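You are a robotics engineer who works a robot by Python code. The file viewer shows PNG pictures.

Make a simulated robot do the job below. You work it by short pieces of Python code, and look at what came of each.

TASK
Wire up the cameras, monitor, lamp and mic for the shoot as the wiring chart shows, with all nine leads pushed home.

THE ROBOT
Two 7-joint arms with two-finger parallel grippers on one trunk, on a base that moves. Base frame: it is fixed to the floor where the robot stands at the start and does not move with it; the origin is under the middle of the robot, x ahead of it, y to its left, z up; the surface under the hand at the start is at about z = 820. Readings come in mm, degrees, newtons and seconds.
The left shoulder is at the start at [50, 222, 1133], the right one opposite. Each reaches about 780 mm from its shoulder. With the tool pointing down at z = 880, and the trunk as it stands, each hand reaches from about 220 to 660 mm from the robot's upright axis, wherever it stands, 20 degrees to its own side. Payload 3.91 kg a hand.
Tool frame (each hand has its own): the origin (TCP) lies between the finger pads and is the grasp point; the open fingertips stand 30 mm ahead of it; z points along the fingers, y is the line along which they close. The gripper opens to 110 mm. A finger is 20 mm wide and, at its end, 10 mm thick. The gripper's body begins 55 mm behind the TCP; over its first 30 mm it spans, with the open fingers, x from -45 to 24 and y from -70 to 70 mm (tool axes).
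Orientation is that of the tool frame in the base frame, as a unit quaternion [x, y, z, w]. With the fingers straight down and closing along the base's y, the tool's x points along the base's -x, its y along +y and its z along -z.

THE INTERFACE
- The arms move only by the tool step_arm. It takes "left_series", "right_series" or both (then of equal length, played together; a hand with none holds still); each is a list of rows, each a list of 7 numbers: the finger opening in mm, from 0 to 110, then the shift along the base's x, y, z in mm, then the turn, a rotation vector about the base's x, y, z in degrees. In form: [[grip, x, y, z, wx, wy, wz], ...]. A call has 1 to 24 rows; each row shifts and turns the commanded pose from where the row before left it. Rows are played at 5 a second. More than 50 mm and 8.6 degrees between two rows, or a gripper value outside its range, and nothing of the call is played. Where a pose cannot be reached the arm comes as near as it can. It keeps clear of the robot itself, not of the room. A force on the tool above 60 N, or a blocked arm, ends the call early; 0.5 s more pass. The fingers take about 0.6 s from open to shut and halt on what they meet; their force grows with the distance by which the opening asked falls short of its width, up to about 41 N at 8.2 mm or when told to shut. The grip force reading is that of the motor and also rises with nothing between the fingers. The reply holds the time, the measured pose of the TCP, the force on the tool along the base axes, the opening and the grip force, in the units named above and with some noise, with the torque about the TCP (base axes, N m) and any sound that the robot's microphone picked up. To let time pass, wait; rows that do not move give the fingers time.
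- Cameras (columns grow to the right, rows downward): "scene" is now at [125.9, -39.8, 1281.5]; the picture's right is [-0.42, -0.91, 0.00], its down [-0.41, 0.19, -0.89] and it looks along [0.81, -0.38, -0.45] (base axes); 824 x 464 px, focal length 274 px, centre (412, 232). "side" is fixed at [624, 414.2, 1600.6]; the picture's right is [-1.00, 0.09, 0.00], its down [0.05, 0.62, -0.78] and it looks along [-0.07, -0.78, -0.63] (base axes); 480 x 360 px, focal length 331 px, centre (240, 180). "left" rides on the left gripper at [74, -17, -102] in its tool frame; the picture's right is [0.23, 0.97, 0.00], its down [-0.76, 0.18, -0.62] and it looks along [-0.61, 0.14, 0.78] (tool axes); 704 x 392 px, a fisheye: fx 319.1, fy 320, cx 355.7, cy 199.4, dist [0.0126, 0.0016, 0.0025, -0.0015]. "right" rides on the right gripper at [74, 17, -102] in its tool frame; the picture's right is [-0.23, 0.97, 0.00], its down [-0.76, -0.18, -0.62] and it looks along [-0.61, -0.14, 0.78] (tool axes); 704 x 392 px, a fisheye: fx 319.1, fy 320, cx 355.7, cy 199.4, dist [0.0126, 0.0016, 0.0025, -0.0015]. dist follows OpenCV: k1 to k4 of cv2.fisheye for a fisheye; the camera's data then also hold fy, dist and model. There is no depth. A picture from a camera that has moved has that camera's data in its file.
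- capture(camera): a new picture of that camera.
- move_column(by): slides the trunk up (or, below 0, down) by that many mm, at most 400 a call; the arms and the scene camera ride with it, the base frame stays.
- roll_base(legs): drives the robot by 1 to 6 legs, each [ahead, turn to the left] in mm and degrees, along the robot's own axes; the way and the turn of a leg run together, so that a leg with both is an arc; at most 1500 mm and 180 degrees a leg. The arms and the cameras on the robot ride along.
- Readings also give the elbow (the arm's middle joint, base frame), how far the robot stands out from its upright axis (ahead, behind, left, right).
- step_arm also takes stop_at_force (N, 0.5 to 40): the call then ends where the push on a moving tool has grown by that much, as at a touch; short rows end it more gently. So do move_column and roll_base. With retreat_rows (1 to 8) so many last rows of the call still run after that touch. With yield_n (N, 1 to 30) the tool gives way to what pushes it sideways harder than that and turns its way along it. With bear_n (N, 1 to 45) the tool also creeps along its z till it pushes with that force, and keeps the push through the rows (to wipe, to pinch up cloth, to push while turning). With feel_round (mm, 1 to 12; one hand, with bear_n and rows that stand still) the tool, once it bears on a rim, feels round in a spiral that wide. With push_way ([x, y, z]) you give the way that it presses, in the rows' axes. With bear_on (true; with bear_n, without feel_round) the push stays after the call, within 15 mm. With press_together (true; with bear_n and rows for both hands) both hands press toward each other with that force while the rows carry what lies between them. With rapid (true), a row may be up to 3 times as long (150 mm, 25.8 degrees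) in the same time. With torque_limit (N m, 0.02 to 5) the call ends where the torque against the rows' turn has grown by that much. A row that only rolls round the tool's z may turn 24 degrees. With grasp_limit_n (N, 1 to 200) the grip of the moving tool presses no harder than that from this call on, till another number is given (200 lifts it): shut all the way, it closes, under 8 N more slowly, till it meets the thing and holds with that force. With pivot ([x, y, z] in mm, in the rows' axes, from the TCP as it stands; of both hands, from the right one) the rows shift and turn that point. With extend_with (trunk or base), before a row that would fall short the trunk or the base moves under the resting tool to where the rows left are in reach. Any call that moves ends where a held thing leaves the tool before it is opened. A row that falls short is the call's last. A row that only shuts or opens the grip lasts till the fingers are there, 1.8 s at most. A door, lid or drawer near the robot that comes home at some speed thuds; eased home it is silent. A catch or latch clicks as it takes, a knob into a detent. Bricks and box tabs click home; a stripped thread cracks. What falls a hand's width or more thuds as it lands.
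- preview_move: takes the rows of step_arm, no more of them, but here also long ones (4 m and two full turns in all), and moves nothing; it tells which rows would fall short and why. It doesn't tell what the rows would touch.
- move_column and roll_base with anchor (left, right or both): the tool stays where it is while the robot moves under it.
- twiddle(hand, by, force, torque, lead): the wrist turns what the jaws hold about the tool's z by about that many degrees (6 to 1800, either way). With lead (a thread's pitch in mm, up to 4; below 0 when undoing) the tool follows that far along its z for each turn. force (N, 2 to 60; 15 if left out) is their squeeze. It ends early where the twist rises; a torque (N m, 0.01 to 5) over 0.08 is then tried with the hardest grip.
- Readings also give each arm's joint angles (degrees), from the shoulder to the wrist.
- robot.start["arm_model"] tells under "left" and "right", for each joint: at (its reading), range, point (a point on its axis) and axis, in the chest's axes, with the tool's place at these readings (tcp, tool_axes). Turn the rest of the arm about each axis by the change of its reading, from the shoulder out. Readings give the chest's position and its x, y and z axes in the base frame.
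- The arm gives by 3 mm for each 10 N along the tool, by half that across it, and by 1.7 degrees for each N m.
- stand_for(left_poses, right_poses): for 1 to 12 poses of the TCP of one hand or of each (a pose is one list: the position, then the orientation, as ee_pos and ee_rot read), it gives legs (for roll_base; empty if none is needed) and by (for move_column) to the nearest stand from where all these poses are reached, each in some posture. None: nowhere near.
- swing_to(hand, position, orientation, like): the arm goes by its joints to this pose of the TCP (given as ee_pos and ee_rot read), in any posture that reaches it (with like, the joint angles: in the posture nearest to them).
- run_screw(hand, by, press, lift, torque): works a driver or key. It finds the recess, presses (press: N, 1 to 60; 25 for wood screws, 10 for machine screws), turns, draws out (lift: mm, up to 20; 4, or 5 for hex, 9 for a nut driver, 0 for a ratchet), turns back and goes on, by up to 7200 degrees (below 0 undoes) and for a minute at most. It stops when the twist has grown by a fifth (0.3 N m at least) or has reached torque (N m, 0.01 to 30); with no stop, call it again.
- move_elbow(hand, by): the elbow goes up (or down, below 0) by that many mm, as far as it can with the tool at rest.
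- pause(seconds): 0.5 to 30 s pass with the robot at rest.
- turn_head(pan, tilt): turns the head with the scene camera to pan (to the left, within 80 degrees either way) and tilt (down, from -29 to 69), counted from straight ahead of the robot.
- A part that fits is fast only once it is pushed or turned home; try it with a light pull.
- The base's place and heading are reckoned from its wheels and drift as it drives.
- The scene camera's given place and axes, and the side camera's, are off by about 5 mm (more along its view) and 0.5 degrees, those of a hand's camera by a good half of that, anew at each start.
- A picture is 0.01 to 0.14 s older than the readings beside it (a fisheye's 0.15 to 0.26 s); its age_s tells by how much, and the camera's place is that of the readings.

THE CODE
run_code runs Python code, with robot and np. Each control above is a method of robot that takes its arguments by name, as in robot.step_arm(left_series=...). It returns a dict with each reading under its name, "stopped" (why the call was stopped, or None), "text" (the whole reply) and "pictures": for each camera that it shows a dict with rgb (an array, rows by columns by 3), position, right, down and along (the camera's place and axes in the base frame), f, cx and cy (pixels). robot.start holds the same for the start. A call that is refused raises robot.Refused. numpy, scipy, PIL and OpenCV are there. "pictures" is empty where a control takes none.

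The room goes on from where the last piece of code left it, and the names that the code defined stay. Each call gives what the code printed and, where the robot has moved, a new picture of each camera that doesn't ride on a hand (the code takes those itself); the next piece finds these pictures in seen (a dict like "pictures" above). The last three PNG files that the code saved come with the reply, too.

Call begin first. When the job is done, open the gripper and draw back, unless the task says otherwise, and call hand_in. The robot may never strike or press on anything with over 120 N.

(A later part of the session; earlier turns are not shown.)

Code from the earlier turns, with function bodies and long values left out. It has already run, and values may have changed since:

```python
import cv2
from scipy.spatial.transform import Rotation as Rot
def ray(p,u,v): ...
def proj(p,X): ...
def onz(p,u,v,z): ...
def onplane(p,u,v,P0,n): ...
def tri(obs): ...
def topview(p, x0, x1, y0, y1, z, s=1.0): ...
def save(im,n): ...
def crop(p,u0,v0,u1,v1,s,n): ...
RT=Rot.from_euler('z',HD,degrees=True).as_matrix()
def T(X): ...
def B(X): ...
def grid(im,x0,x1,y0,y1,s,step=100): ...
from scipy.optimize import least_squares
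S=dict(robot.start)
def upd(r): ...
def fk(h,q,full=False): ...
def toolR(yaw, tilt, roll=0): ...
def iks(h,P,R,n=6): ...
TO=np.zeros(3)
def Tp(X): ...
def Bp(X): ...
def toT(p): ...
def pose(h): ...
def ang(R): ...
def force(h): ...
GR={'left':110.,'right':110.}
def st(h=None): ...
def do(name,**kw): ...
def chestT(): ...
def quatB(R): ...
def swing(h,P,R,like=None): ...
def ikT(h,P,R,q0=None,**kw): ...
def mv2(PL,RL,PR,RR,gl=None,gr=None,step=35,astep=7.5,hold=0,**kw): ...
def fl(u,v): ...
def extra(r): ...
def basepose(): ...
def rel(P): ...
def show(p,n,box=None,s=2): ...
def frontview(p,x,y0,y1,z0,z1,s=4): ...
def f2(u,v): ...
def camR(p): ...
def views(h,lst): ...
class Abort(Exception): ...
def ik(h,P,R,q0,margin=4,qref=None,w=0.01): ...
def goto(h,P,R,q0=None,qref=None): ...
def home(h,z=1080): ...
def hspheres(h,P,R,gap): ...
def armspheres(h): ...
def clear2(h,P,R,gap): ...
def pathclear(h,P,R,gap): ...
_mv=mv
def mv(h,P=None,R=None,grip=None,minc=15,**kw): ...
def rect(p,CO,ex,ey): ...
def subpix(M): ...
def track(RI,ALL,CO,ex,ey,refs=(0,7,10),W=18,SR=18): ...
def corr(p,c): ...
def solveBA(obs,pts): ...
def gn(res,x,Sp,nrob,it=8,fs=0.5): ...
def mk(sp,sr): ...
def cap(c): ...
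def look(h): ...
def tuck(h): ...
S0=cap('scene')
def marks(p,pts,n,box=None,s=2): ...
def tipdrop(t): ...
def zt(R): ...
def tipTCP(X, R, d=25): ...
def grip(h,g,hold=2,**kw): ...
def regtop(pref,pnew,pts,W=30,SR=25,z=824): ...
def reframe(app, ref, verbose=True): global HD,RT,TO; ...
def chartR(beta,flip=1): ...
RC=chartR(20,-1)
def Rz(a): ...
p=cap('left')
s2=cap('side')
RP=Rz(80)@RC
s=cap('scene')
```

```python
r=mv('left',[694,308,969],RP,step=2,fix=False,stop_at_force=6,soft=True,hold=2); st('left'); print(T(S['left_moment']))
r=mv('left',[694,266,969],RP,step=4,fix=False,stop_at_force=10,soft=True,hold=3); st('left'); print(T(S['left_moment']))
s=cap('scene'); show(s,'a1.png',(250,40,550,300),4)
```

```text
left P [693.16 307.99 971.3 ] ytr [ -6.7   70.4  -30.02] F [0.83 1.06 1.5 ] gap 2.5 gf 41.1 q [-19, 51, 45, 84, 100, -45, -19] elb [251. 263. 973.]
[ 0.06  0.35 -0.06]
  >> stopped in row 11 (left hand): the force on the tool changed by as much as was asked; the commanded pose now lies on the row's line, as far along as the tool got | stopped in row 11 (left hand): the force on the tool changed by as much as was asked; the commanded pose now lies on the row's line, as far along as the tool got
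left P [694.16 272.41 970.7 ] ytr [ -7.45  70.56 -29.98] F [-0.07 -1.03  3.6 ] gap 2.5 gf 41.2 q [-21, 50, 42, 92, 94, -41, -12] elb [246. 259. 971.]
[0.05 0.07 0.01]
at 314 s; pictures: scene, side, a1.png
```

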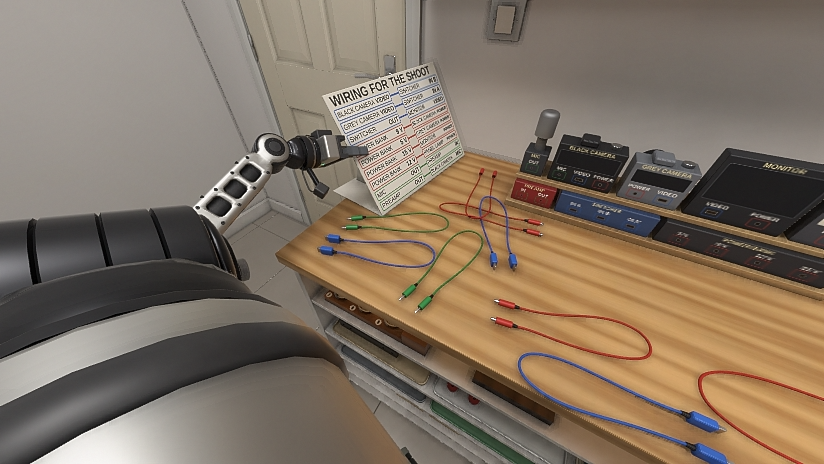

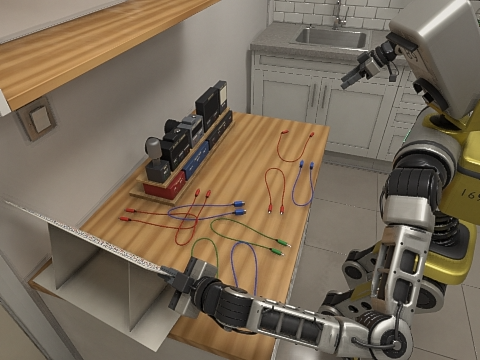

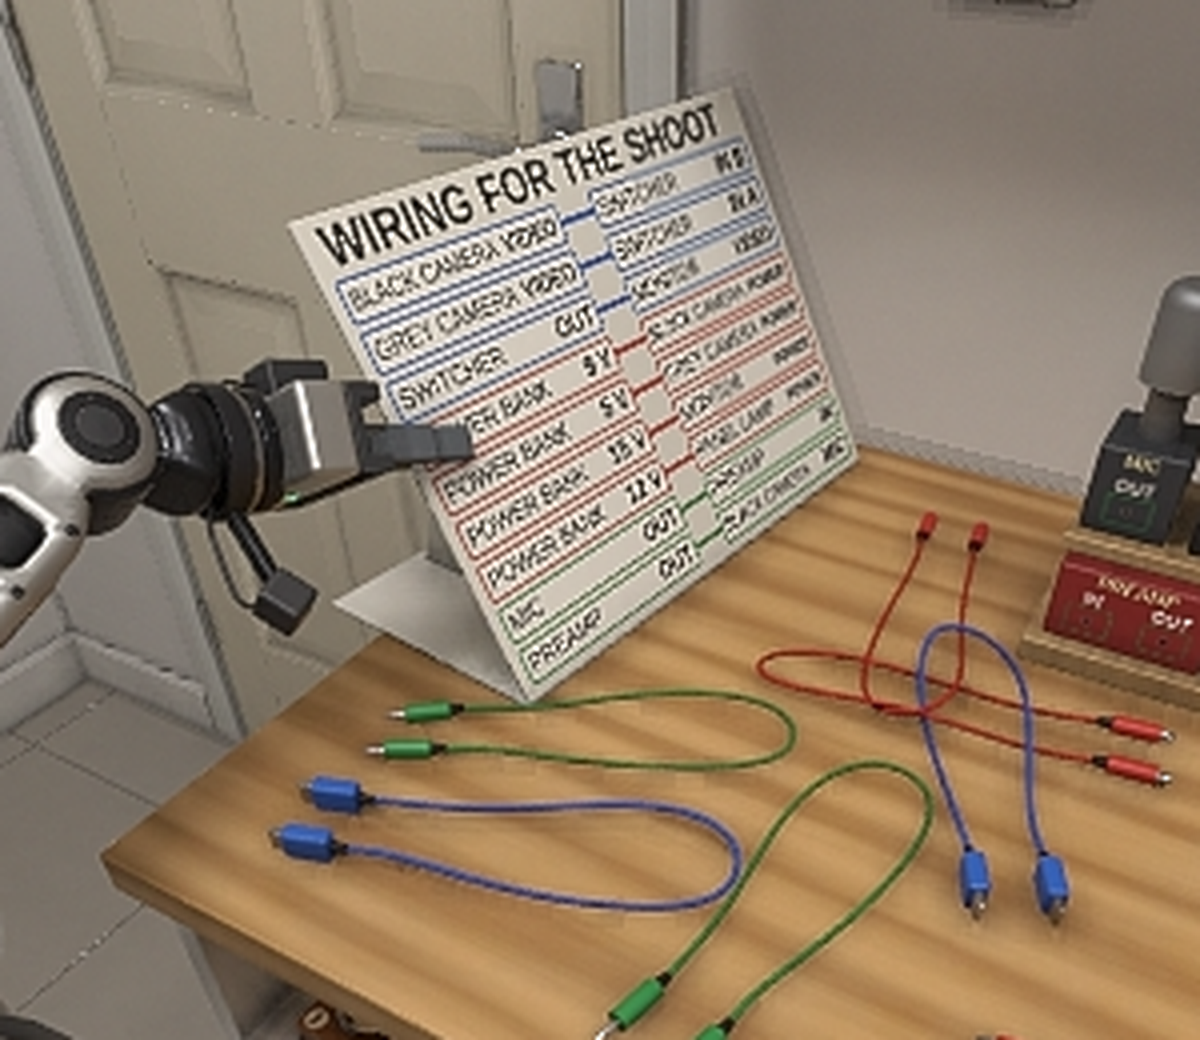

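```python
CH_park=pose('left'); CH_q=list(S['left_joint angles'])
grip('left',10); grip('left',36); st('left')
P,R=pose('left'); mv('left',P-R[:,2]*75,R,step=12,fix=False); st('left')
CH_parkpic=look('left'); show(CH_parkpic,'a1.png')
mv('left',[540,230,1060],toolR(-15,50),step=25); st('left')
do('turn_head',pan=5,tilt=42)
```

```text
left P [694.48 272.89 969.7 ] ytr [ -6.82  69.58 -29.9 ] F [-0.06 -0.58 -0.9 ] gap 36.4 gf 0.0 q [-21, 50, 42, 92, 94, -41, -11] elb [246. 263. 972.]
left P [627.91 294.63 989.4 ] ytr [ -6.82  69.58 -29.9 ] F [ 0.22 -0.23  0.3 ] gap 36.4 gf 0.1 q [-31, 43, 58, 100, 97, -50, -13] elb [194. 254. 962.]
left P [ 539.27  230.83 1059.2 ] ytr [-14.9   49.72   0.06] F [-0.03  0.76  0.9 ] gap 36.4 gf 0.0 q [-48, 48, 82, 126, 86, -76, -6] elb [ 161.  281. 1017.]
at 324 s; pictures: scene, side, a1.png
```

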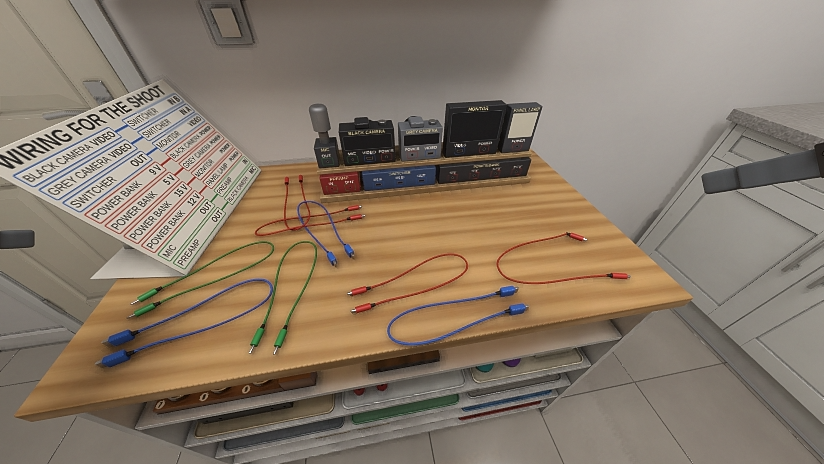

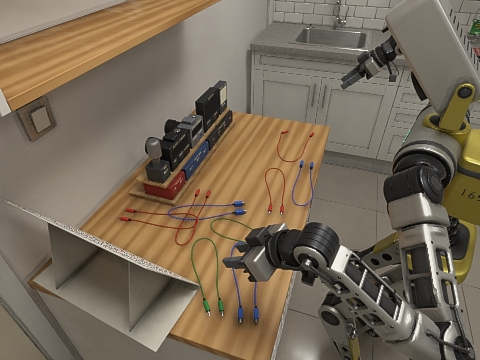

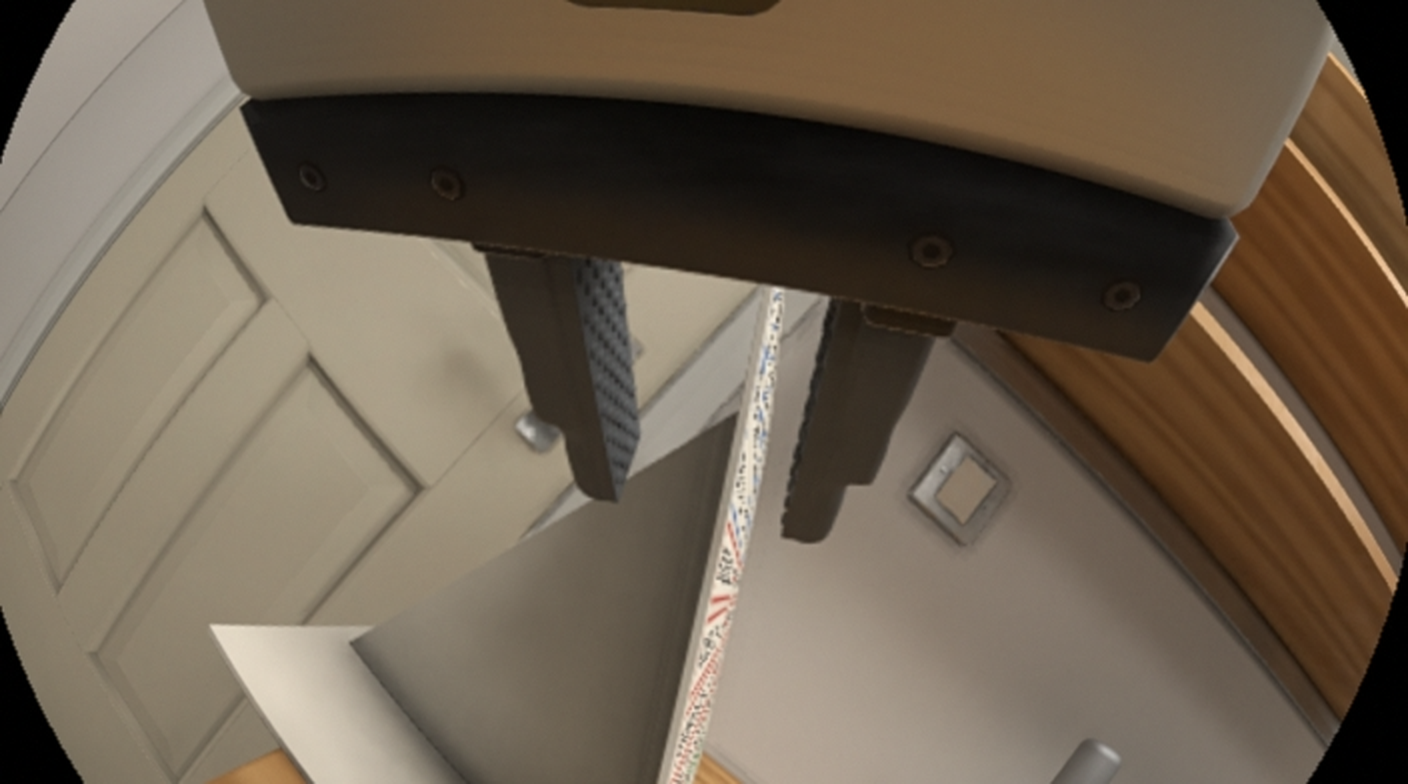

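```python
def obst(h,P,R,gap):
    c,r=hspheres(h,P,R,gap); d={}
    big=np.arange(len(r))>=8
    d['table']=(c[big,2]-r[big]-820).min()
    def box(lo,hi):
        q=np.maximum(np.maximum(np.array(lo)-c,c-np.array(hi)),0); return (np.linalg.norm(q,axis=1)-r)
    d['rack']=min(box([890,-740,820],[1100,-60,892])[big].min(),box([912,-740,820],[1100,-70,1100])[big].min())
    if CHPARK:
        u=np.array([.992,-.128,0]); v=np.array([.128,.992,0]); o=np.array([672,185,820]); a=(c-o)@u; b=(c-o)@v; z=c[:,2]-820
        dn=-(b*.866-z*.5); dz=z-268; da=np.maximum(-a,a-417)
        d['chart']=(np.linalg.norm(np.maximum(np.stack([dn,dz,da],1),0),axis=1)-r).min()
    return d
CHPARK=True
def mv(h,P=None,R=None,grip=None,minc=15,mino=3,**kw):
    P0,R0=pose(h); P=P0 if P is None else np.array(P,float); R=R0 if R is None else R
    g=max(GR[h] if grip is None else grip,S[h+'_finger_gap'])
    c=pathclear(h,P,R,g)
    if c<minc: raise Abort(f'hand clearance {c:.0f}')
    w=Rot.from_matrix(R@R0.T).as_rotvec()
    for t in np.linspace(.2,1,9):
        d=obst(h,P0+(P-P0)*t,Rot.from_rotvec(w*t).as_matrix()@R0,g)
        if min(d.values())<mino: raise Abort(f'obstacle {d}')
    return _mv(h,P,R,grip=grip,**kw)
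def turnto(hd_,pan=None,tilt=42):
    b,hd=basepose(); do('roll_base',legs=[[0,float(hd_-hd)]])
    b,hd=basepose()
    do('turn_head',pan=float(np.clip((-12 if pan is None else pan)-hd,-80,80)),tilt=tilt)
turnto(20); home('left')
S1=cap('scene'); g=regtop(S0,S1,[(560,-160),(610,-370),(480,-230),(720,-35),(820,-160),(800,60),(1010,25)]); print(g); reframe(g[:,:2]+g[:,2:4],g[:,:2])
goto('right',[700,-550,1000],toolR(0,45)); st()
SV=[]
for y,z,yaw in [(-650,915,0),(-560,935,5),(-470,915,-5),(-380,935,5),(-290,915,-5),(-200,935,5),(-130,915,0)]:
    mv('right',[820,y,z],toolR(yaw,42),grip=110,fix=False); SV.append(look('right'))
st('right')
show(SV[0],'a1.png');show(SV[2],'a2.png');show(SV[4],'a3.png')
```

```text
[[ 560.   -160.     -0.27    6.53    0.91]
 [ 610.   -370.      2.51    5.28    0.92]
 [ 480.   -230.     -0.      4.82    0.91]
 [ 720.    -35.     -2.2     6.47    0.95]
 [ 820.   -160.     -0.56   10.17    0.86]
 [ 800.     60.     -3.37    8.16    0.93]
 [1010.     25.     -2.84   11.4     0.93]]
reframe 0.74 [-0.96  7.55] res 1.25
left P [ 414.1   287.42 1079.8 ] ytr [ 9.98 45.07 -0.05] F [-0.12  0.27 -0.9 ] gap 36.4 gf 0.0 q [9, 80, 12, 128, 74, -73, 28] elb [  26.  328. 1100.]
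right P [ 700.67 -550.81  999.7 ] ytr [ 0.22 44.98  0.08] F [-0.08  0.18 -0.9 ] gap 49.9 gf 0.1 q [-12, 57, 38, 112, 50, -78, 17] elb [ 325. -622.  995.]
base [ 126.6  -180.59] 20.1 out [461.0, 293.0, 584.0, 588.0] chest [ 127.64 -181.44 1145.3 ] travel [-388.0, 94.0] t 332.7
right P [ 820.88 -130.76  915.4 ] ytr [ 0.54 41.96 -0.07] F [ 0.17 -0.14 -0.1 ] gap 110.2 gf 0.0 q [53, 10, -34, 66, 4, -78, 45] elb [ 494. -327.  984.]
at 344 s; pictures: scene, side, a1.png, a2.png, a3.png
```

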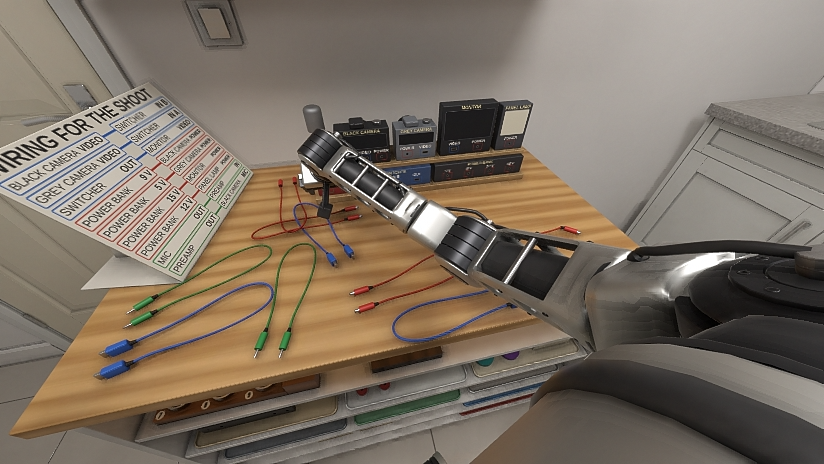

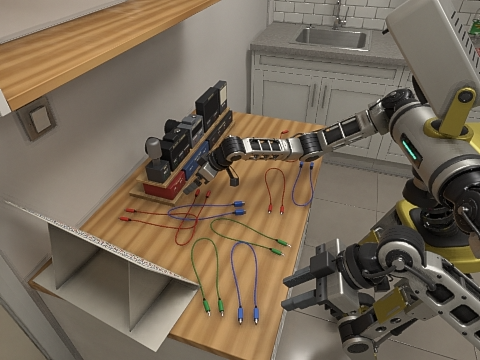

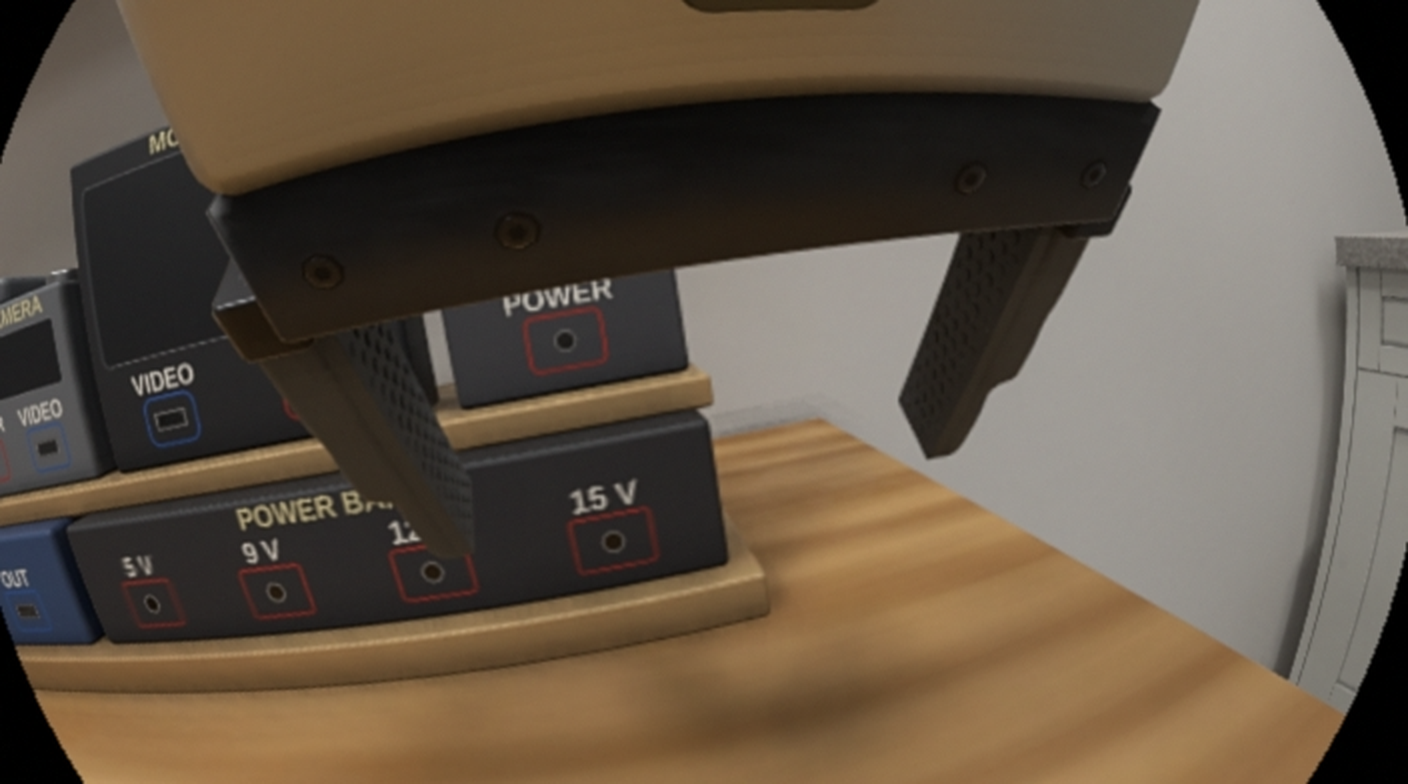

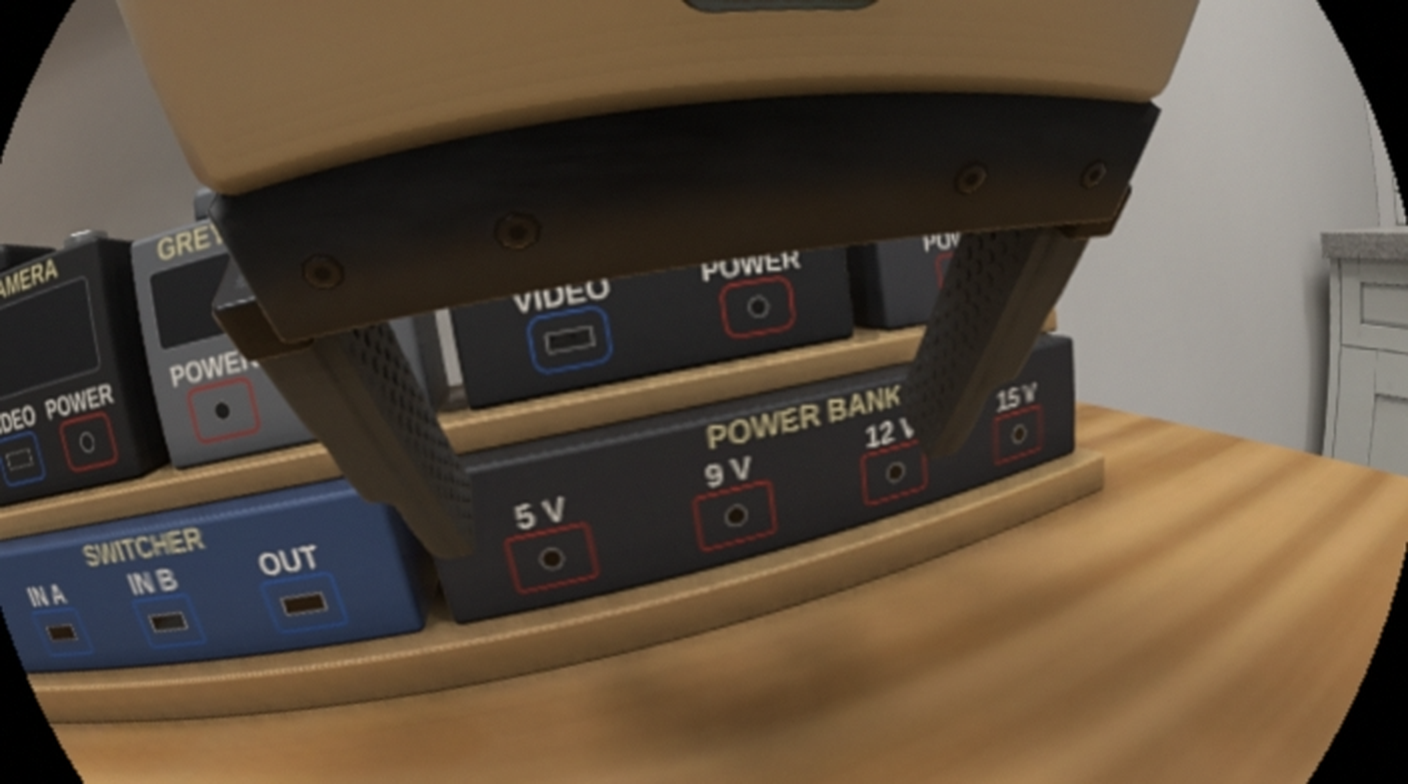

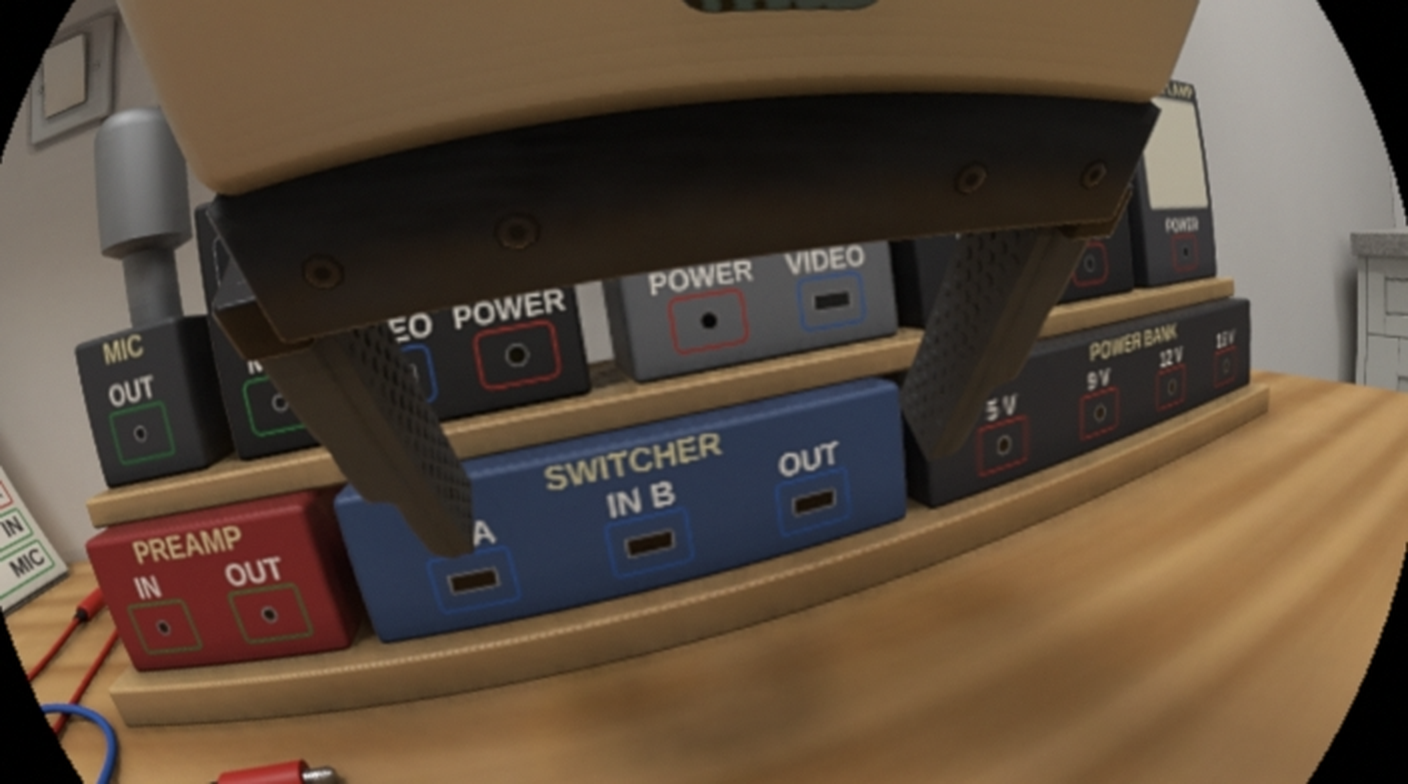

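```python
for nm,o in dict(p15=[(0,613,541),(2,1019,434)],p9=[(0,276,592),(2,736,516),(4,1100,413)],p5=[(0,152,603),(2,552,559),(4,1004,444)],OUT=[(2,304,603),(4,813,502)],INB=[(2,168,622),(4,651,543)],gP=[(2,222,410),(4,709,320)],mV=[(0,171,419),(2,570,340)],bP=[(2,87,442),(4,517,355)]).items():
    print(nm,tri([(SV[i],*f2(u,v)) for i,u,v in o]))
im1=np.vstack([frontview(p,896,-700,-50,830,890,2) for p in SV]); save(im1,'a1.png')
im2=np.vstack([frontview(p,919,-700,-50,895,955,2) for p in SV]); save(im2,'a2.png')
```

```text
p15 (array([ 897.66, -623.  ,  856.82]), [0.5025348939994109, 0.37513986670469107])
p9 (array([ 896.7 , -495.45,  856.61]), [0.6876927439476851, 0.6435592888462559, 0.5944315448805951])
p5 (array([ 896.33, -431.71,  856.92]), [0.6144150146268552, 0.8481379859235378, 0.4430949989338275])
OUT (array([ 896.39, -342.2 ,  856.5 ]), [0.5463696939599141, 0.5200269186470644])
INB (array([ 895.4 , -282.49,  856.7 ]), [0.3353449121021521, 0.3707235610179651])
gP (array([ 920.61, -320.27,  923.94]), [0.0719093850002455, 0.1008309083350749])
mV (array([ 922.28, -452.2 ,  923.48]), [0.1206941016375178, 0.1317126134216138])
bP (array([ 920.8 , -250.86,  923.77]), [0.17001437872317743, 0.2174079207906715])
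at 344 s; pictures: a1.png, a2.png
```

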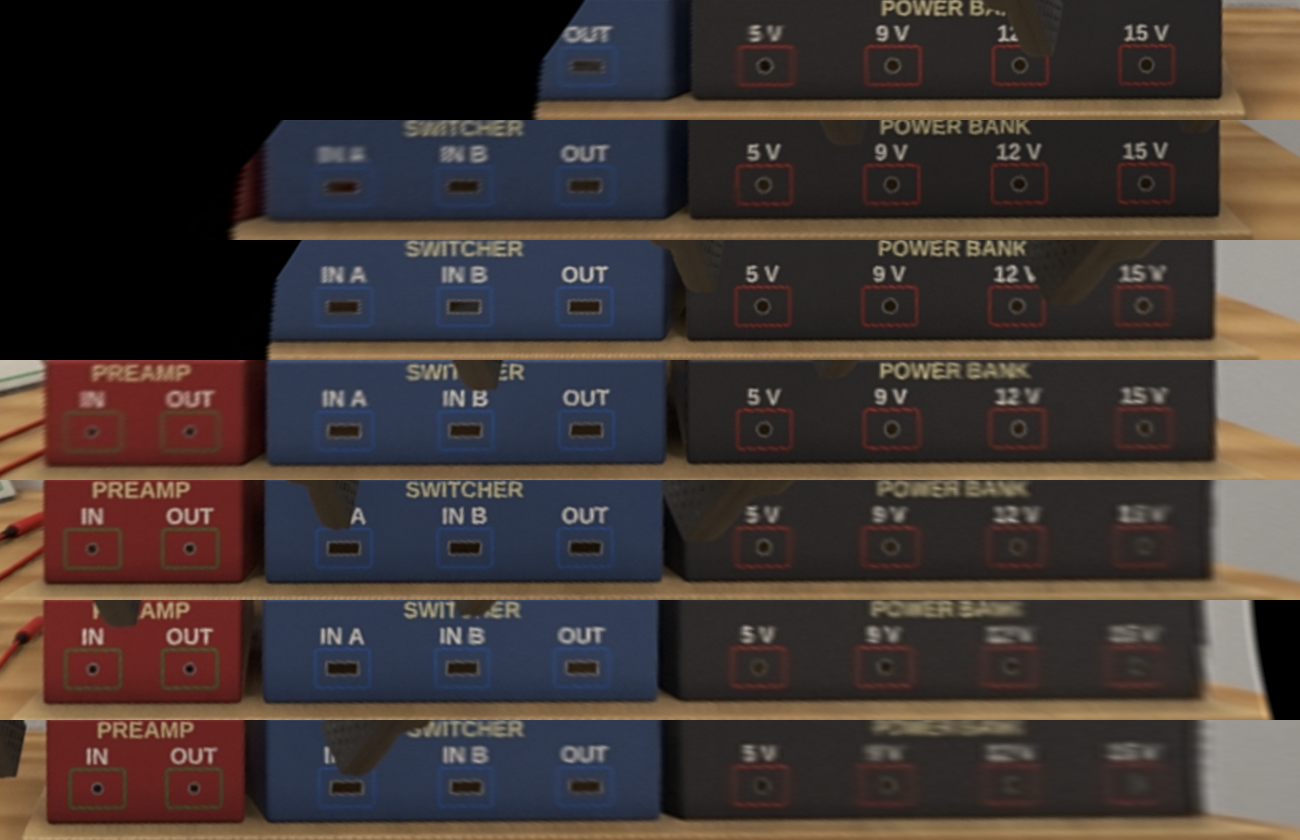

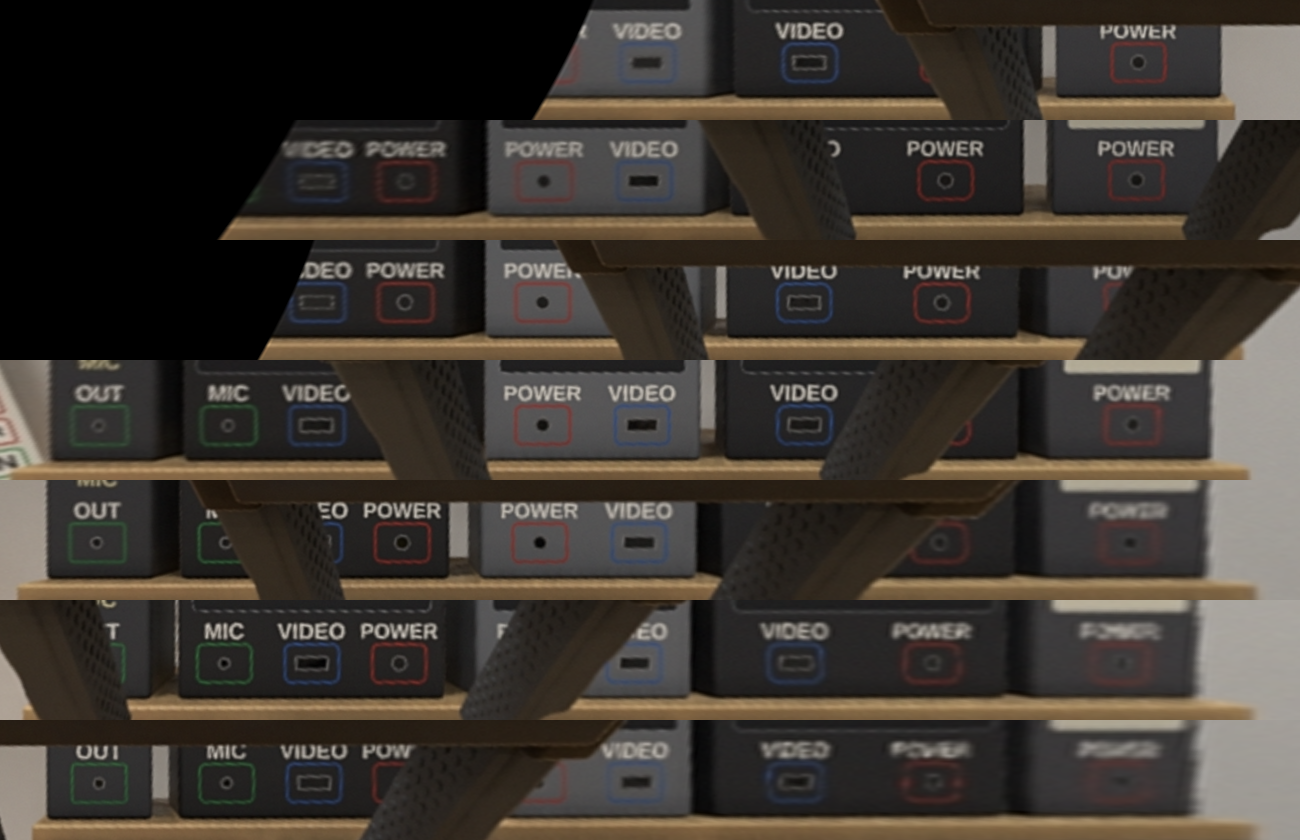

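```python
SK={}
for n,y in dict(preIN=-96.5,preOUT=-145,INA=-222,INB=-282.5,OUT=-342.2,p5=-431.7,p9=-495.5,p12=-559.3,p15=-623).items(): SK[n]=np.array([896,y,856.7])
for n,y in dict(mic=-99,bMIC=-162.5,bVID=-206.5,bPOW=-250.9,gPOW=-320.3,gVID=-370.5,mVID=-452.2,mPOW=-522,lamp=-618).items(): SK[n]=np.array([921,y,923.7])
PS=5
def patch(p,X,hw,zlo,zhi,s=PS):
    ys=X[1]+np.arange(hw*s,-hw*s-1,-1)/s; zs=X[2]+np.arange(zhi*s,zlo*s-1,-1)/s; Y,Z=np.meshgrid(ys,zs)
    uv=proj(p,np.stack([np.full_like(Y,X[0]),Y,Z],-1)).astype(np.float32)
    return cv2.remap(p['rgb'],uv[...,0],uv[...,1],cv2.INTER_CUBIC)
best=dict(preIN=6,preOUT=6,INA=5,INB=4,OUT=3,p5=2,p9=2,p12=1,p15=0,mic=6,bMIC=5,bVID=5,bPOW=5,gPOW=3,gVID=3,mVID=2,mPOW=1,lamp=1)
TP={}
for n,X in SK.items():
    p=SV[best[n]]; Xc=X.copy()
    for it in range(3):
        a=patch(p,Xc,19,-15,15); t=patch(p,Xc,15,-11,11)[::-1,::-1].copy()
        m,u,v=subpix(cv2.matchTemplate(a,t,cv2.TM_CCOEFF_NORMED))
        Xc=Xc+np.array([0,-(u-4*PS),-(v-4*PS)])/PS/2
    TP[n]=patch(p,Xc,20,-13,22); SK[n]=Xc
def locate(p,n,X=None,SR=8,mask=None):
    X=SK[n] if X is None else X
    a=patch(p,X,20+SR,-13-SR,22+SR).astype(np.float32); t=TP[n].astype(np.float32)
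    if mask is None: M=cv2.matchTemplate(a,t,cv2.TM_CCOEFF_NORMED)
    else: M=np.nan_to_num(cv2.matchTemplate(a,t,cv2.TM_CCOEFF_NORMED,mask=mask))
    m,u,v=subpix(M)
    Xa=X+np.array([0,-(u-SR*PS),-(v-SR*PS)])/PS
    return m,Xa,proj(p,Xa)
names=list(SK); ob=[]
for j,p in enumerate(SV):
    for k,n in enumerate(names):
        if abs(SK[n][1]-p['position'][1])>230: continue
        m,Xa,uv=locate(p,n)
        if m>0.85: ob.append((j,k,*uv))
ob=np.array(ob); Jv=ob[:,0].astype(int);Kv=ob[:,1].astype(int); print(len(ob),np.bincount(Kv))
lower=np.array([SK[n][2]<880 for n in names])
def unpack(x):
    y=x[5:23]; X=np.where(lower,x[0],x[1])+x[4]/1000*(y+360); Z=np.where(lower,x[2],x[3]); return np.stack([X,y,Z],1),x[23:].reshape(-1,6)
def res(x):
    P,pv=unpack(x); r=np.zeros((len(ob),2))
    for j,p in enumerate(SV): r[Jv==j]=proj(corr(p,pv[j]),P[Kv[Jv==j]])-ob[Jv==j,2:]
    return np.r_[r.ravel()/0.2,(pv/[.7,.7,.7,.1,.1,.1]).ravel()]
s=least_squares(res,np.r_[896,921,856.7,923.7,0,[SK[n][1] for n in names],np.zeros(6*len(SV))],loss='soft_l1')
P,pv=unpack(s.x); print(s.x[:5],np.abs(s.fun[:2*len(ob)]).mean()*.2); print(pv)
for n,X in zip(names,P): SK[n]=X; print(n,X)
save(np.vstack([np.hstack([TP[n] for n in names[i:i+6]]) for i in(0,6,12)]),'a1.png')
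```

```text
59 [3 4 3 5 6 5 4 3 3 2 3 3 3 2 3 3 2 2]
[896.28 921.22 856.55 923.54  -7.32] 0.055165124509259436
[[-0.24  0.04 -0.85  0.   -0.02 -0.06]
 [ 0.03 -0.77  0.23  0.05 -0.01  0.05]
 [-0.21 -0.12 -0.11 -0.02  0.05 -0.06]
 [ 1.04  0.87  0.24 -0.04  0.   -0.  ]
 [ 0.2  -0.13  0.98 -0.01 -0.   -0.08]
 [-1.04  0.29 -0.06 -0.01 -0.02 -0.07]
 [ 0.22 -0.08 -0.33 -0.    0.03  0.04]]
preIN [894.37 -98.26 856.55]
preOUT [ 894.72 -146.22  856.55]
INA [ 895.27 -222.14  856.55]
INB [ 895.71 -282.13  856.55]
OUT [ 896.15 -342.13  856.55]
p5 [ 896.8  -431.16  856.55]
p9 [ 897.27 -495.17  856.55]
p12 [ 897.74 -559.2   856.55]
p15 [ 898.21 -623.15  856.55]
mic [919.31 -98.93 923.54]
bMIC [ 919.78 -163.    923.54]
bVID [ 920.1  -207.    923.54]
bPOW [ 920.42 -250.96  923.54]
gPOW [ 920.93 -319.91  923.54]
gVID [ 921.29 -369.91  923.54]
mVID [ 921.89 -451.93  923.54]
mPOW [ 922.4  -522.    923.54]
lamp [ 923.12 -619.04  923.54]
at 344 s; pictures: a1.png
```

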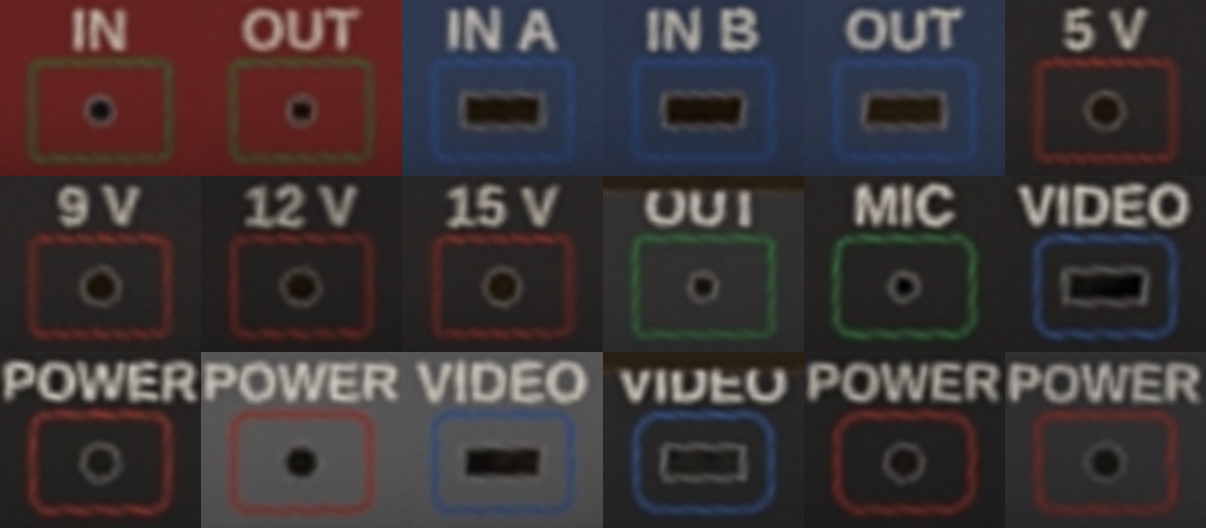

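```python
app=np.array([SK[n] for n in names]); ref=app.copy(); ref[:,0]=np.where(lower,896.3,921.3)
RT_old,TO_old=RT.copy(),TO.copy()
reframe(app,ref)
for n in names:
    X=Tp(RT_old@SK[n]+TO_old); X[0]=896.3 if X[2]<880 else 921.3; SK[n]=X
print({n:round(float(X[1]),1) for n,X in SK.items()})
mv('right',[760,-300,960],toolR(0,35),fix=False)
mv('right',[640,-640,915],toolR(-30,10),grip=60); st('right')
V1=look('right'); show(V1,'a1.png')
save(grid(topview(V1,450,750,-800,-450,826.5,3),450,750,-800,-450,3,50),'t1.png')
```

```text
reframe 0.42 [-0.16  0.  ] res 0.1
{'preIN': -98.2, 'preOUT': -146.1, 'INA': -222.0, 'INB': -282.0, 'OUT': -342.0, 'p5': -431.1, 'p9': -495.1, 'p12': -559.1, 'p15': -623.1, 'mic': -99.0, 'bMIC': -163.1, 'bVID': -207.1, 'bPOW': -251.0, 'gPOW': -320.0, 'gVID': -370.0, 'mVID': -452.0, 'mPOW': -522.1, 'lamp': -619.1}
right P [ 641.17 -641.53  915.  ] ytr [-30.35  10.06  -0.24] F [ 0.44 -0.24  0.9 ] gap 60.3 gf 0.0 q [-5, 59, 33, 89, 50, -104, 30] elb [ 341. -616. 1001.]
at 350 s; pictures: scene, side, a1.png, t1.png
```

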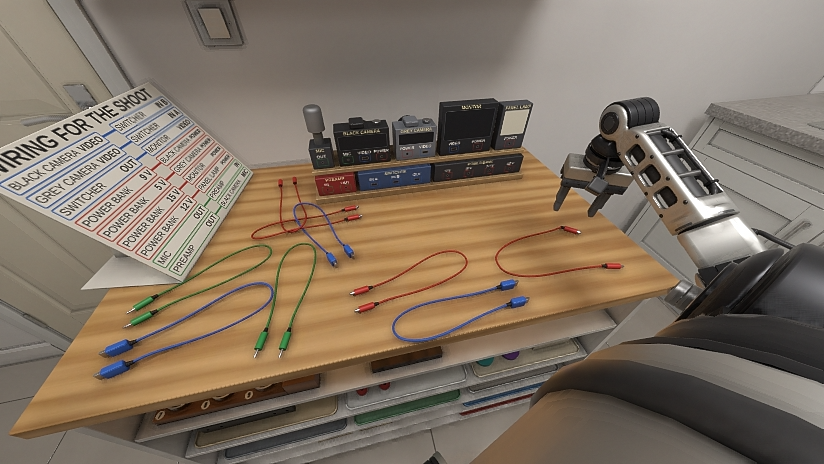

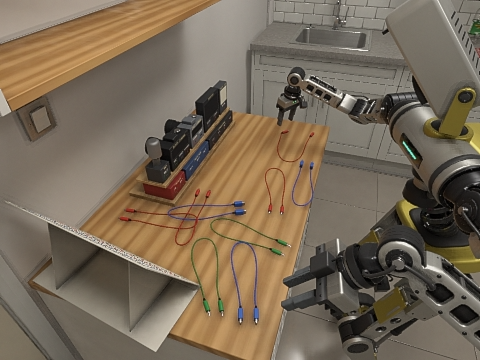

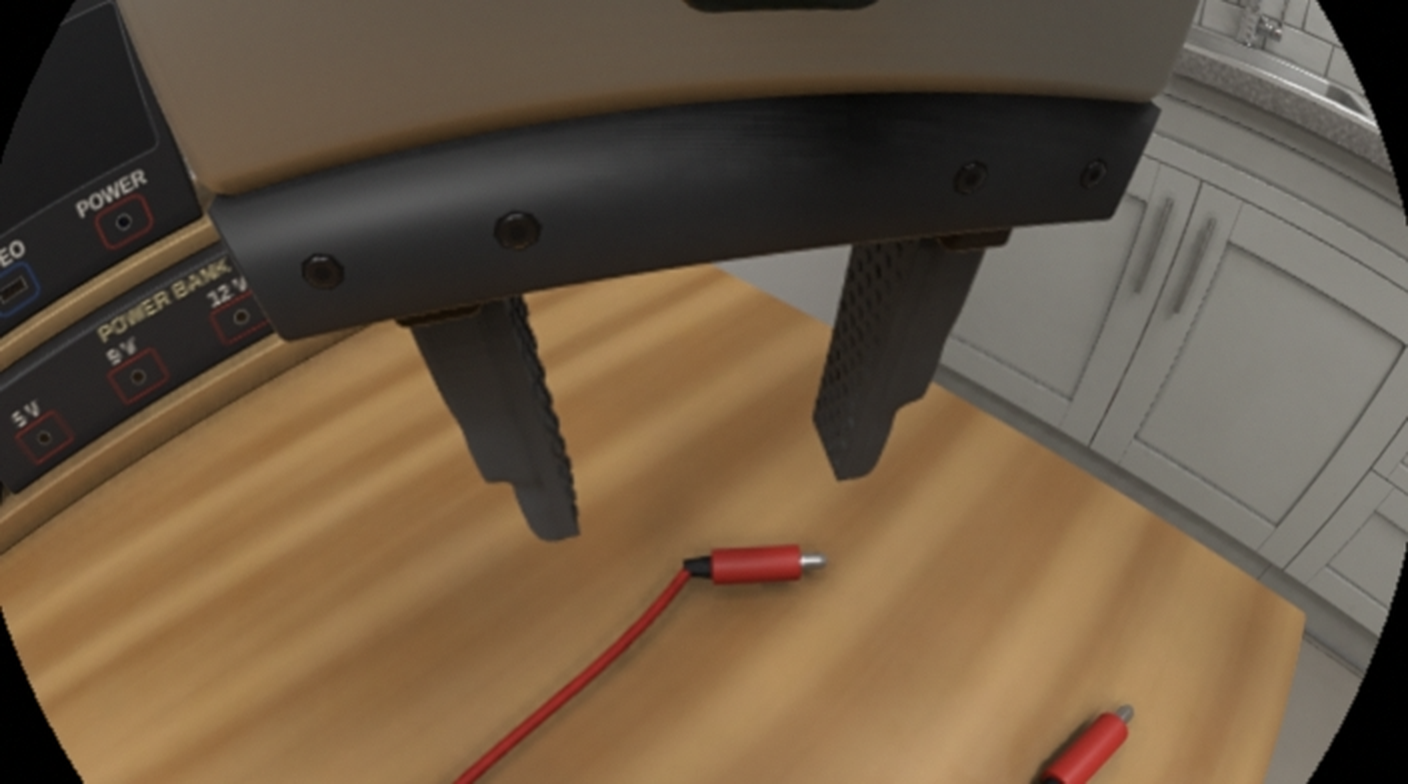

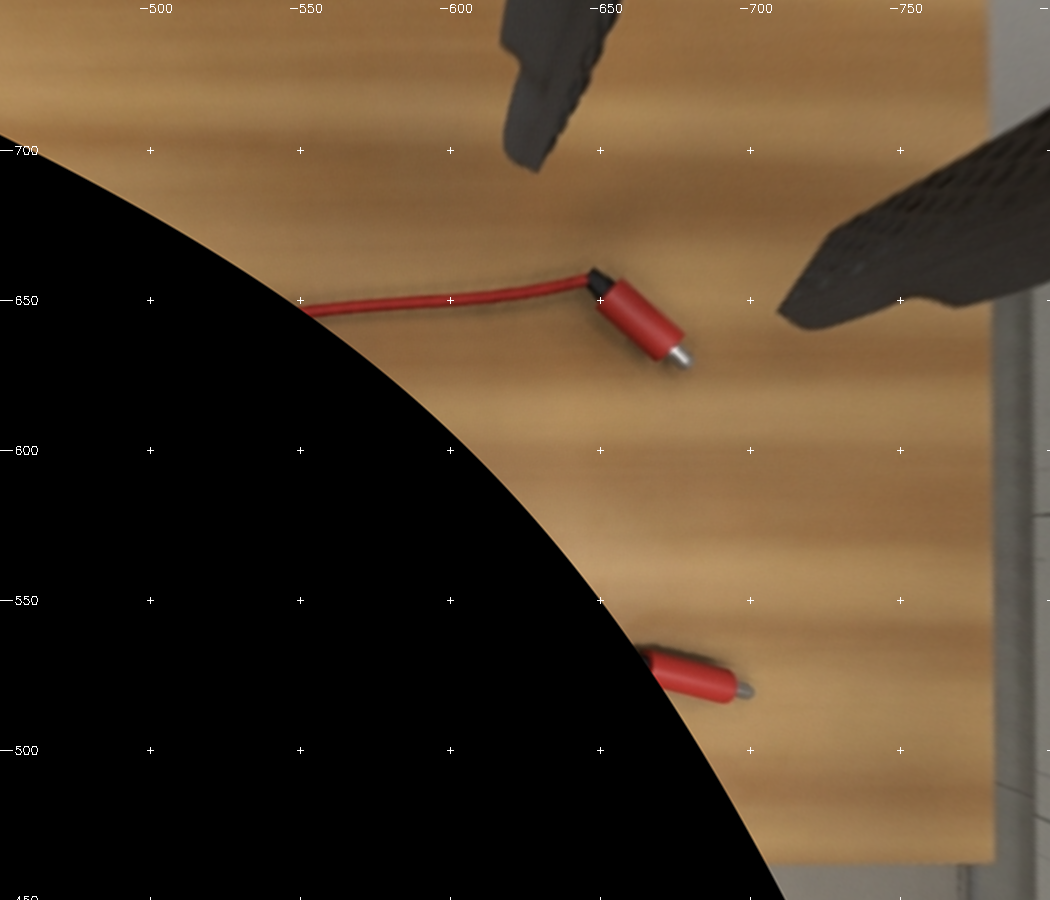

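```python
from scipy.ndimage import map_coordinates, gaussian_filter1d
def chroma(rgb,col):
    a=rgb.astype(np.float32); R_,G_,B_=a[...,0],a[...,1],a[...,2]
    return {'r':R_-1.45*G_,'g':G_-0.62*R_-0.38*B_,'b':B_-0.55*R_-0.15*G_}[col]
DIM={'r':dict(L=26,D=11,nl=9.5,nd=5.5),'g':dict(L=28,D=11,nl=14,nd=3.5),'b':dict(L=30,W=21,H=11,nl=10,nw=14,nh=4.5)}
def PR(yaw,pitch=0,roll=0): return Rot.from_euler('ZYX',[yaw,-pitch,roll],degrees=True).as_matrix()
_t=np.linspace(0,2*np.pi,32,endpoint=False)
def cyl(x0,x1,d0,d1=None):
    d1=d0 if d1 is None else d1
    return np.vstack([np.stack([np.full(32,x),d/2*np.cos(_t),d/2*np.sin(_t)],1) for x,d in((x0,d0),(x1,d1))])
def rbox(x0,x1,w,h,r=1.5):
    c=np.array([[sx,sy*(w/2-r),sz*(h/2-r)] for sx in(x0+r,x1-r) for sy in(1,-1) for sz in(1,-1)])
    d=np.array([[i,j,k] for i in(-1,0,1) for j in(-1,0,1) for k in(-1,0,1) if i or j or k],float); d/=np.linalg.norm(d,axis=1)[:,None]
    return (c[:,None]+r*d[None]).reshape(-1,3)
def parts(col,D=None):
    D=D or DIM[col]; L=D['L']
    if col=='b': return rbox(-L/2,L/2,D['W'],D['H']),rbox(L/2-1,L/2+D['nl'],D['nw'],D['nh'],0.8),cyl(-L/2-8,-L/2,5,8)
    return cyl(-L/2,L/2,D['D']),np.vstack([cyl(L/2,L/2+D['nl']-1.5,D['nd']),cyl(L/2+D['nl'],L/2+D['nl'],D['nd']-2.4)]),cyl(-L/2-8,-L/2,5,8)
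def hull(p,pts):
    uv=proj(p,pts); i=cv2.convexHull(uv.astype(np.float32),returnPoints=False).ravel(); return uv,i
def fingerpts(p):
    g=p['gap']/2; out=[]
    for s in(1,-1):
        f=np.array([[x,s*y,z] for x in(-10,10) for y,z in((g,30),(g+10,30),(g,-55),(g+18,-55),(g+14,5))],float); out.append(f@p['R'].T+p['P'])
    return out
def fitplug(ps,col,c,ypr,free=(0,1,3),prior=None,dims=(),SR=5,it=5,verbose=False,occ=None):
    # params: cx,cy,cz,yaw,pitch,roll
    x=np.r_[c,ypr].astype(float); D=dict(DIM[col]); x0=x.copy(); chs=[chroma(p['rgb'],col) for p in ps]
    for k in range(it):
        sr=SR if k<2 else 2.5; E=[]
        R=PR(*x[3:]); body,nose,tail=parts(col,D)
        for p,ch in zip(ps,chs):
            uv,i=hull(p,body@R.T+x[:3]); cen=uv.mean(0)
            ex_=[]
            for q in(nose,tail):
                u2,i2=hull(p,q@R.T+x[:3]); ex_.append(u2[i2].astype(np.float32))
            if occ is not None:
                for f in occ(p,x): u2,i2=hull(p,f); ex_.append(u2[i2].astype(np.float32))
            for a,b in zip(i,np.roll(i,-1)):
                d=uv[b]-uv[a]; l=np.linalg.norm(d)
                if l<1e-3: continue
                n=np.array([d[1],-d[0]])/l
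                if n@(uv[a]-cen)<0: n=-n
                m=max(1,int(round(l/1.5)))
                for t in (np.arange(m)+.5)/m:
                    q=uv[a]+t*d
                    if not(4<q[0]<ch.shape[1]-5 and 4<q[1]<ch.shape[0]-5): continue
                    if any(cv2.pointPolygonTest(e,(float(q[0]),float(q[1])),True)>-1.2 for e in ex_): continue
                    s=np.arange(-sr-1,sr+1.01,.25); v=map_coordinates(ch,[q[1]+s*n[1],q[0]+s*n[0]],order=1)
                    g=-gaussian_filter1d(v,2.5,order=1)*4; j=4+np.argmax(g[4:-4]*(1-0.25*(s[4:-4]/sr)**2))
                    if g[j]<4: continue
                    dj=np.clip((g[j-1]-g[j+1])/(2*(g[j-1]-2*g[j]+g[j+1])-1e-9),-1,1)
                    E.append((p,a,b,t,n,q+n*(s[j]+.25*dj),min(1,l/1.5)**.5*min(1,g[j]/15)))
        if len(E)<6: return x,99,0,D
        fr=list(free)
        def res(z):
            y=x.copy(); y[fr]=z[:len(fr)]; D2=dict(D)
            for kk,vv in zip(dims,z[len(fr):]): D2[kk]=vv
            W=parts(col,D2)[0]@PR(*y[3:]).T+y[:3]; U={id(p):proj(p,W) for p in ps}
            r=[w*(n@((1-t)*U[id(p)][a]+t*U[id(p)][b]-q)) for p,a,b,t,n,q,w in E]
            if prior is not None: r+=list(prior(y))
            return np.array(r)
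        s=least_squares(res,np.r_[x[fr],[D[kk] for kk in dims]],loss='cauchy',f_scale=0.5 if k>1 else 1.5)
        x[fr]=s.x[:len(fr)]
        for kk,vv in zip(dims,s.x[len(fr):]): D[kk]=vv
    return x,float(np.median(np.abs(s.fun[:len(E)]))),len(E),D
def overlay(p,col,x,half=45,s=7,pts=(),D=None,draw=True,cen=None):
    c=proj(p,x[:3] if cen is None else cen); M=np.array([[s,0,(half-c[0])*s],[0,s,(half-c[1])*s]],float)
    im=cv2.warpAffine(p['rgb'],M,(2*half*s,2*half*s),flags=cv2.INTER_CUBIC)
    im=(255*(im/255.)**0.75).astype(np.uint8)
    if draw:
        for q in parts(col,D)[:2]:
            uv,i=hull(p,q@PR(*x[3:]).T+x[:3]); cv2.polylines(im,[np.round((uv[i]-c+half)*s).astype(np.int32)],True,(255,255,0),1)
    for X in pts: cv2.drawMarker(im,tuple(np.round((proj(p,X)-c+half)*s).astype(int).tolist()),(0,255,255),cv2.MARKER_CROSS,13,1)
    return im[::-1,::-1] if p.get('model') else im
mv('right',[660,-665,880],toolR(-40,5),grip=60); V2=look('right')
mv('right',[640,-660,885],toolR(-100,15),grip=60); V3=look('right'); st('right')
x,e,n,D=fitplug([V1,V2,V3],'r',[643,-663,825.5],[-132,0,0],free=(0,1,2,3),dims=('L','D')); print(x,e,n,D)
ims=[]
for p in(V1,V2,V3):
    x1,e,n,D1=fitplug([p],'r',x[:3]*[1,1,0]+[0,0,825.5],x[3:],dims=('L','D')); print(x1,e,n,D1); ims.append(overlay(p,'r',x1,D=D1,s=5))
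save(np.hstack(ims),'a1.png')
```

```text
right P [ 639.97 -659.16  884.4 ] ytr [-100.03   15.02    0.11] F [0.19 0.31 0.1 ] gap 60.3 gf 0.1 q [9, 54, 23, 80, 30, -111, 91] elb [ 374. -582.  982.]
[ 642.28 -659.67  831.28 -131.62    0.      0.  ] 0.2590109924804287 230 {'L': np.float64(26.558827587883112), 'D': np.float64(10.916787533400077), 'nl': 9.5, 'nd': 5.5}
[ 643.73 -663.26  825.5  -131.55    0.      0.  ] 0.07106826933119857 72 {'L': np.float64(27.660577274063826), 'D': np.float64(11.338343787308991), 'nl': 9.5, 'nd': 5.5}
[ 643.7  -662.31  825.5  -131.79    0.      0.  ] 0.07948126630128508 86 {'L': np.float64(27.511829569913598), 'D': np.float64(11.392835935911013), 'nl': 9.5, 'nd': 5.5}
[ 642.64 -661.55  825.5  -131.94    0.      0.  ] 0.07258397798918217 74 {'L': np.float64(27.205667562745788), 'D': np.float64(11.345891808920783), 'nl': 9.5, 'nd': 5.5}
at 356 s; pictures: scene, side, a1.png
```

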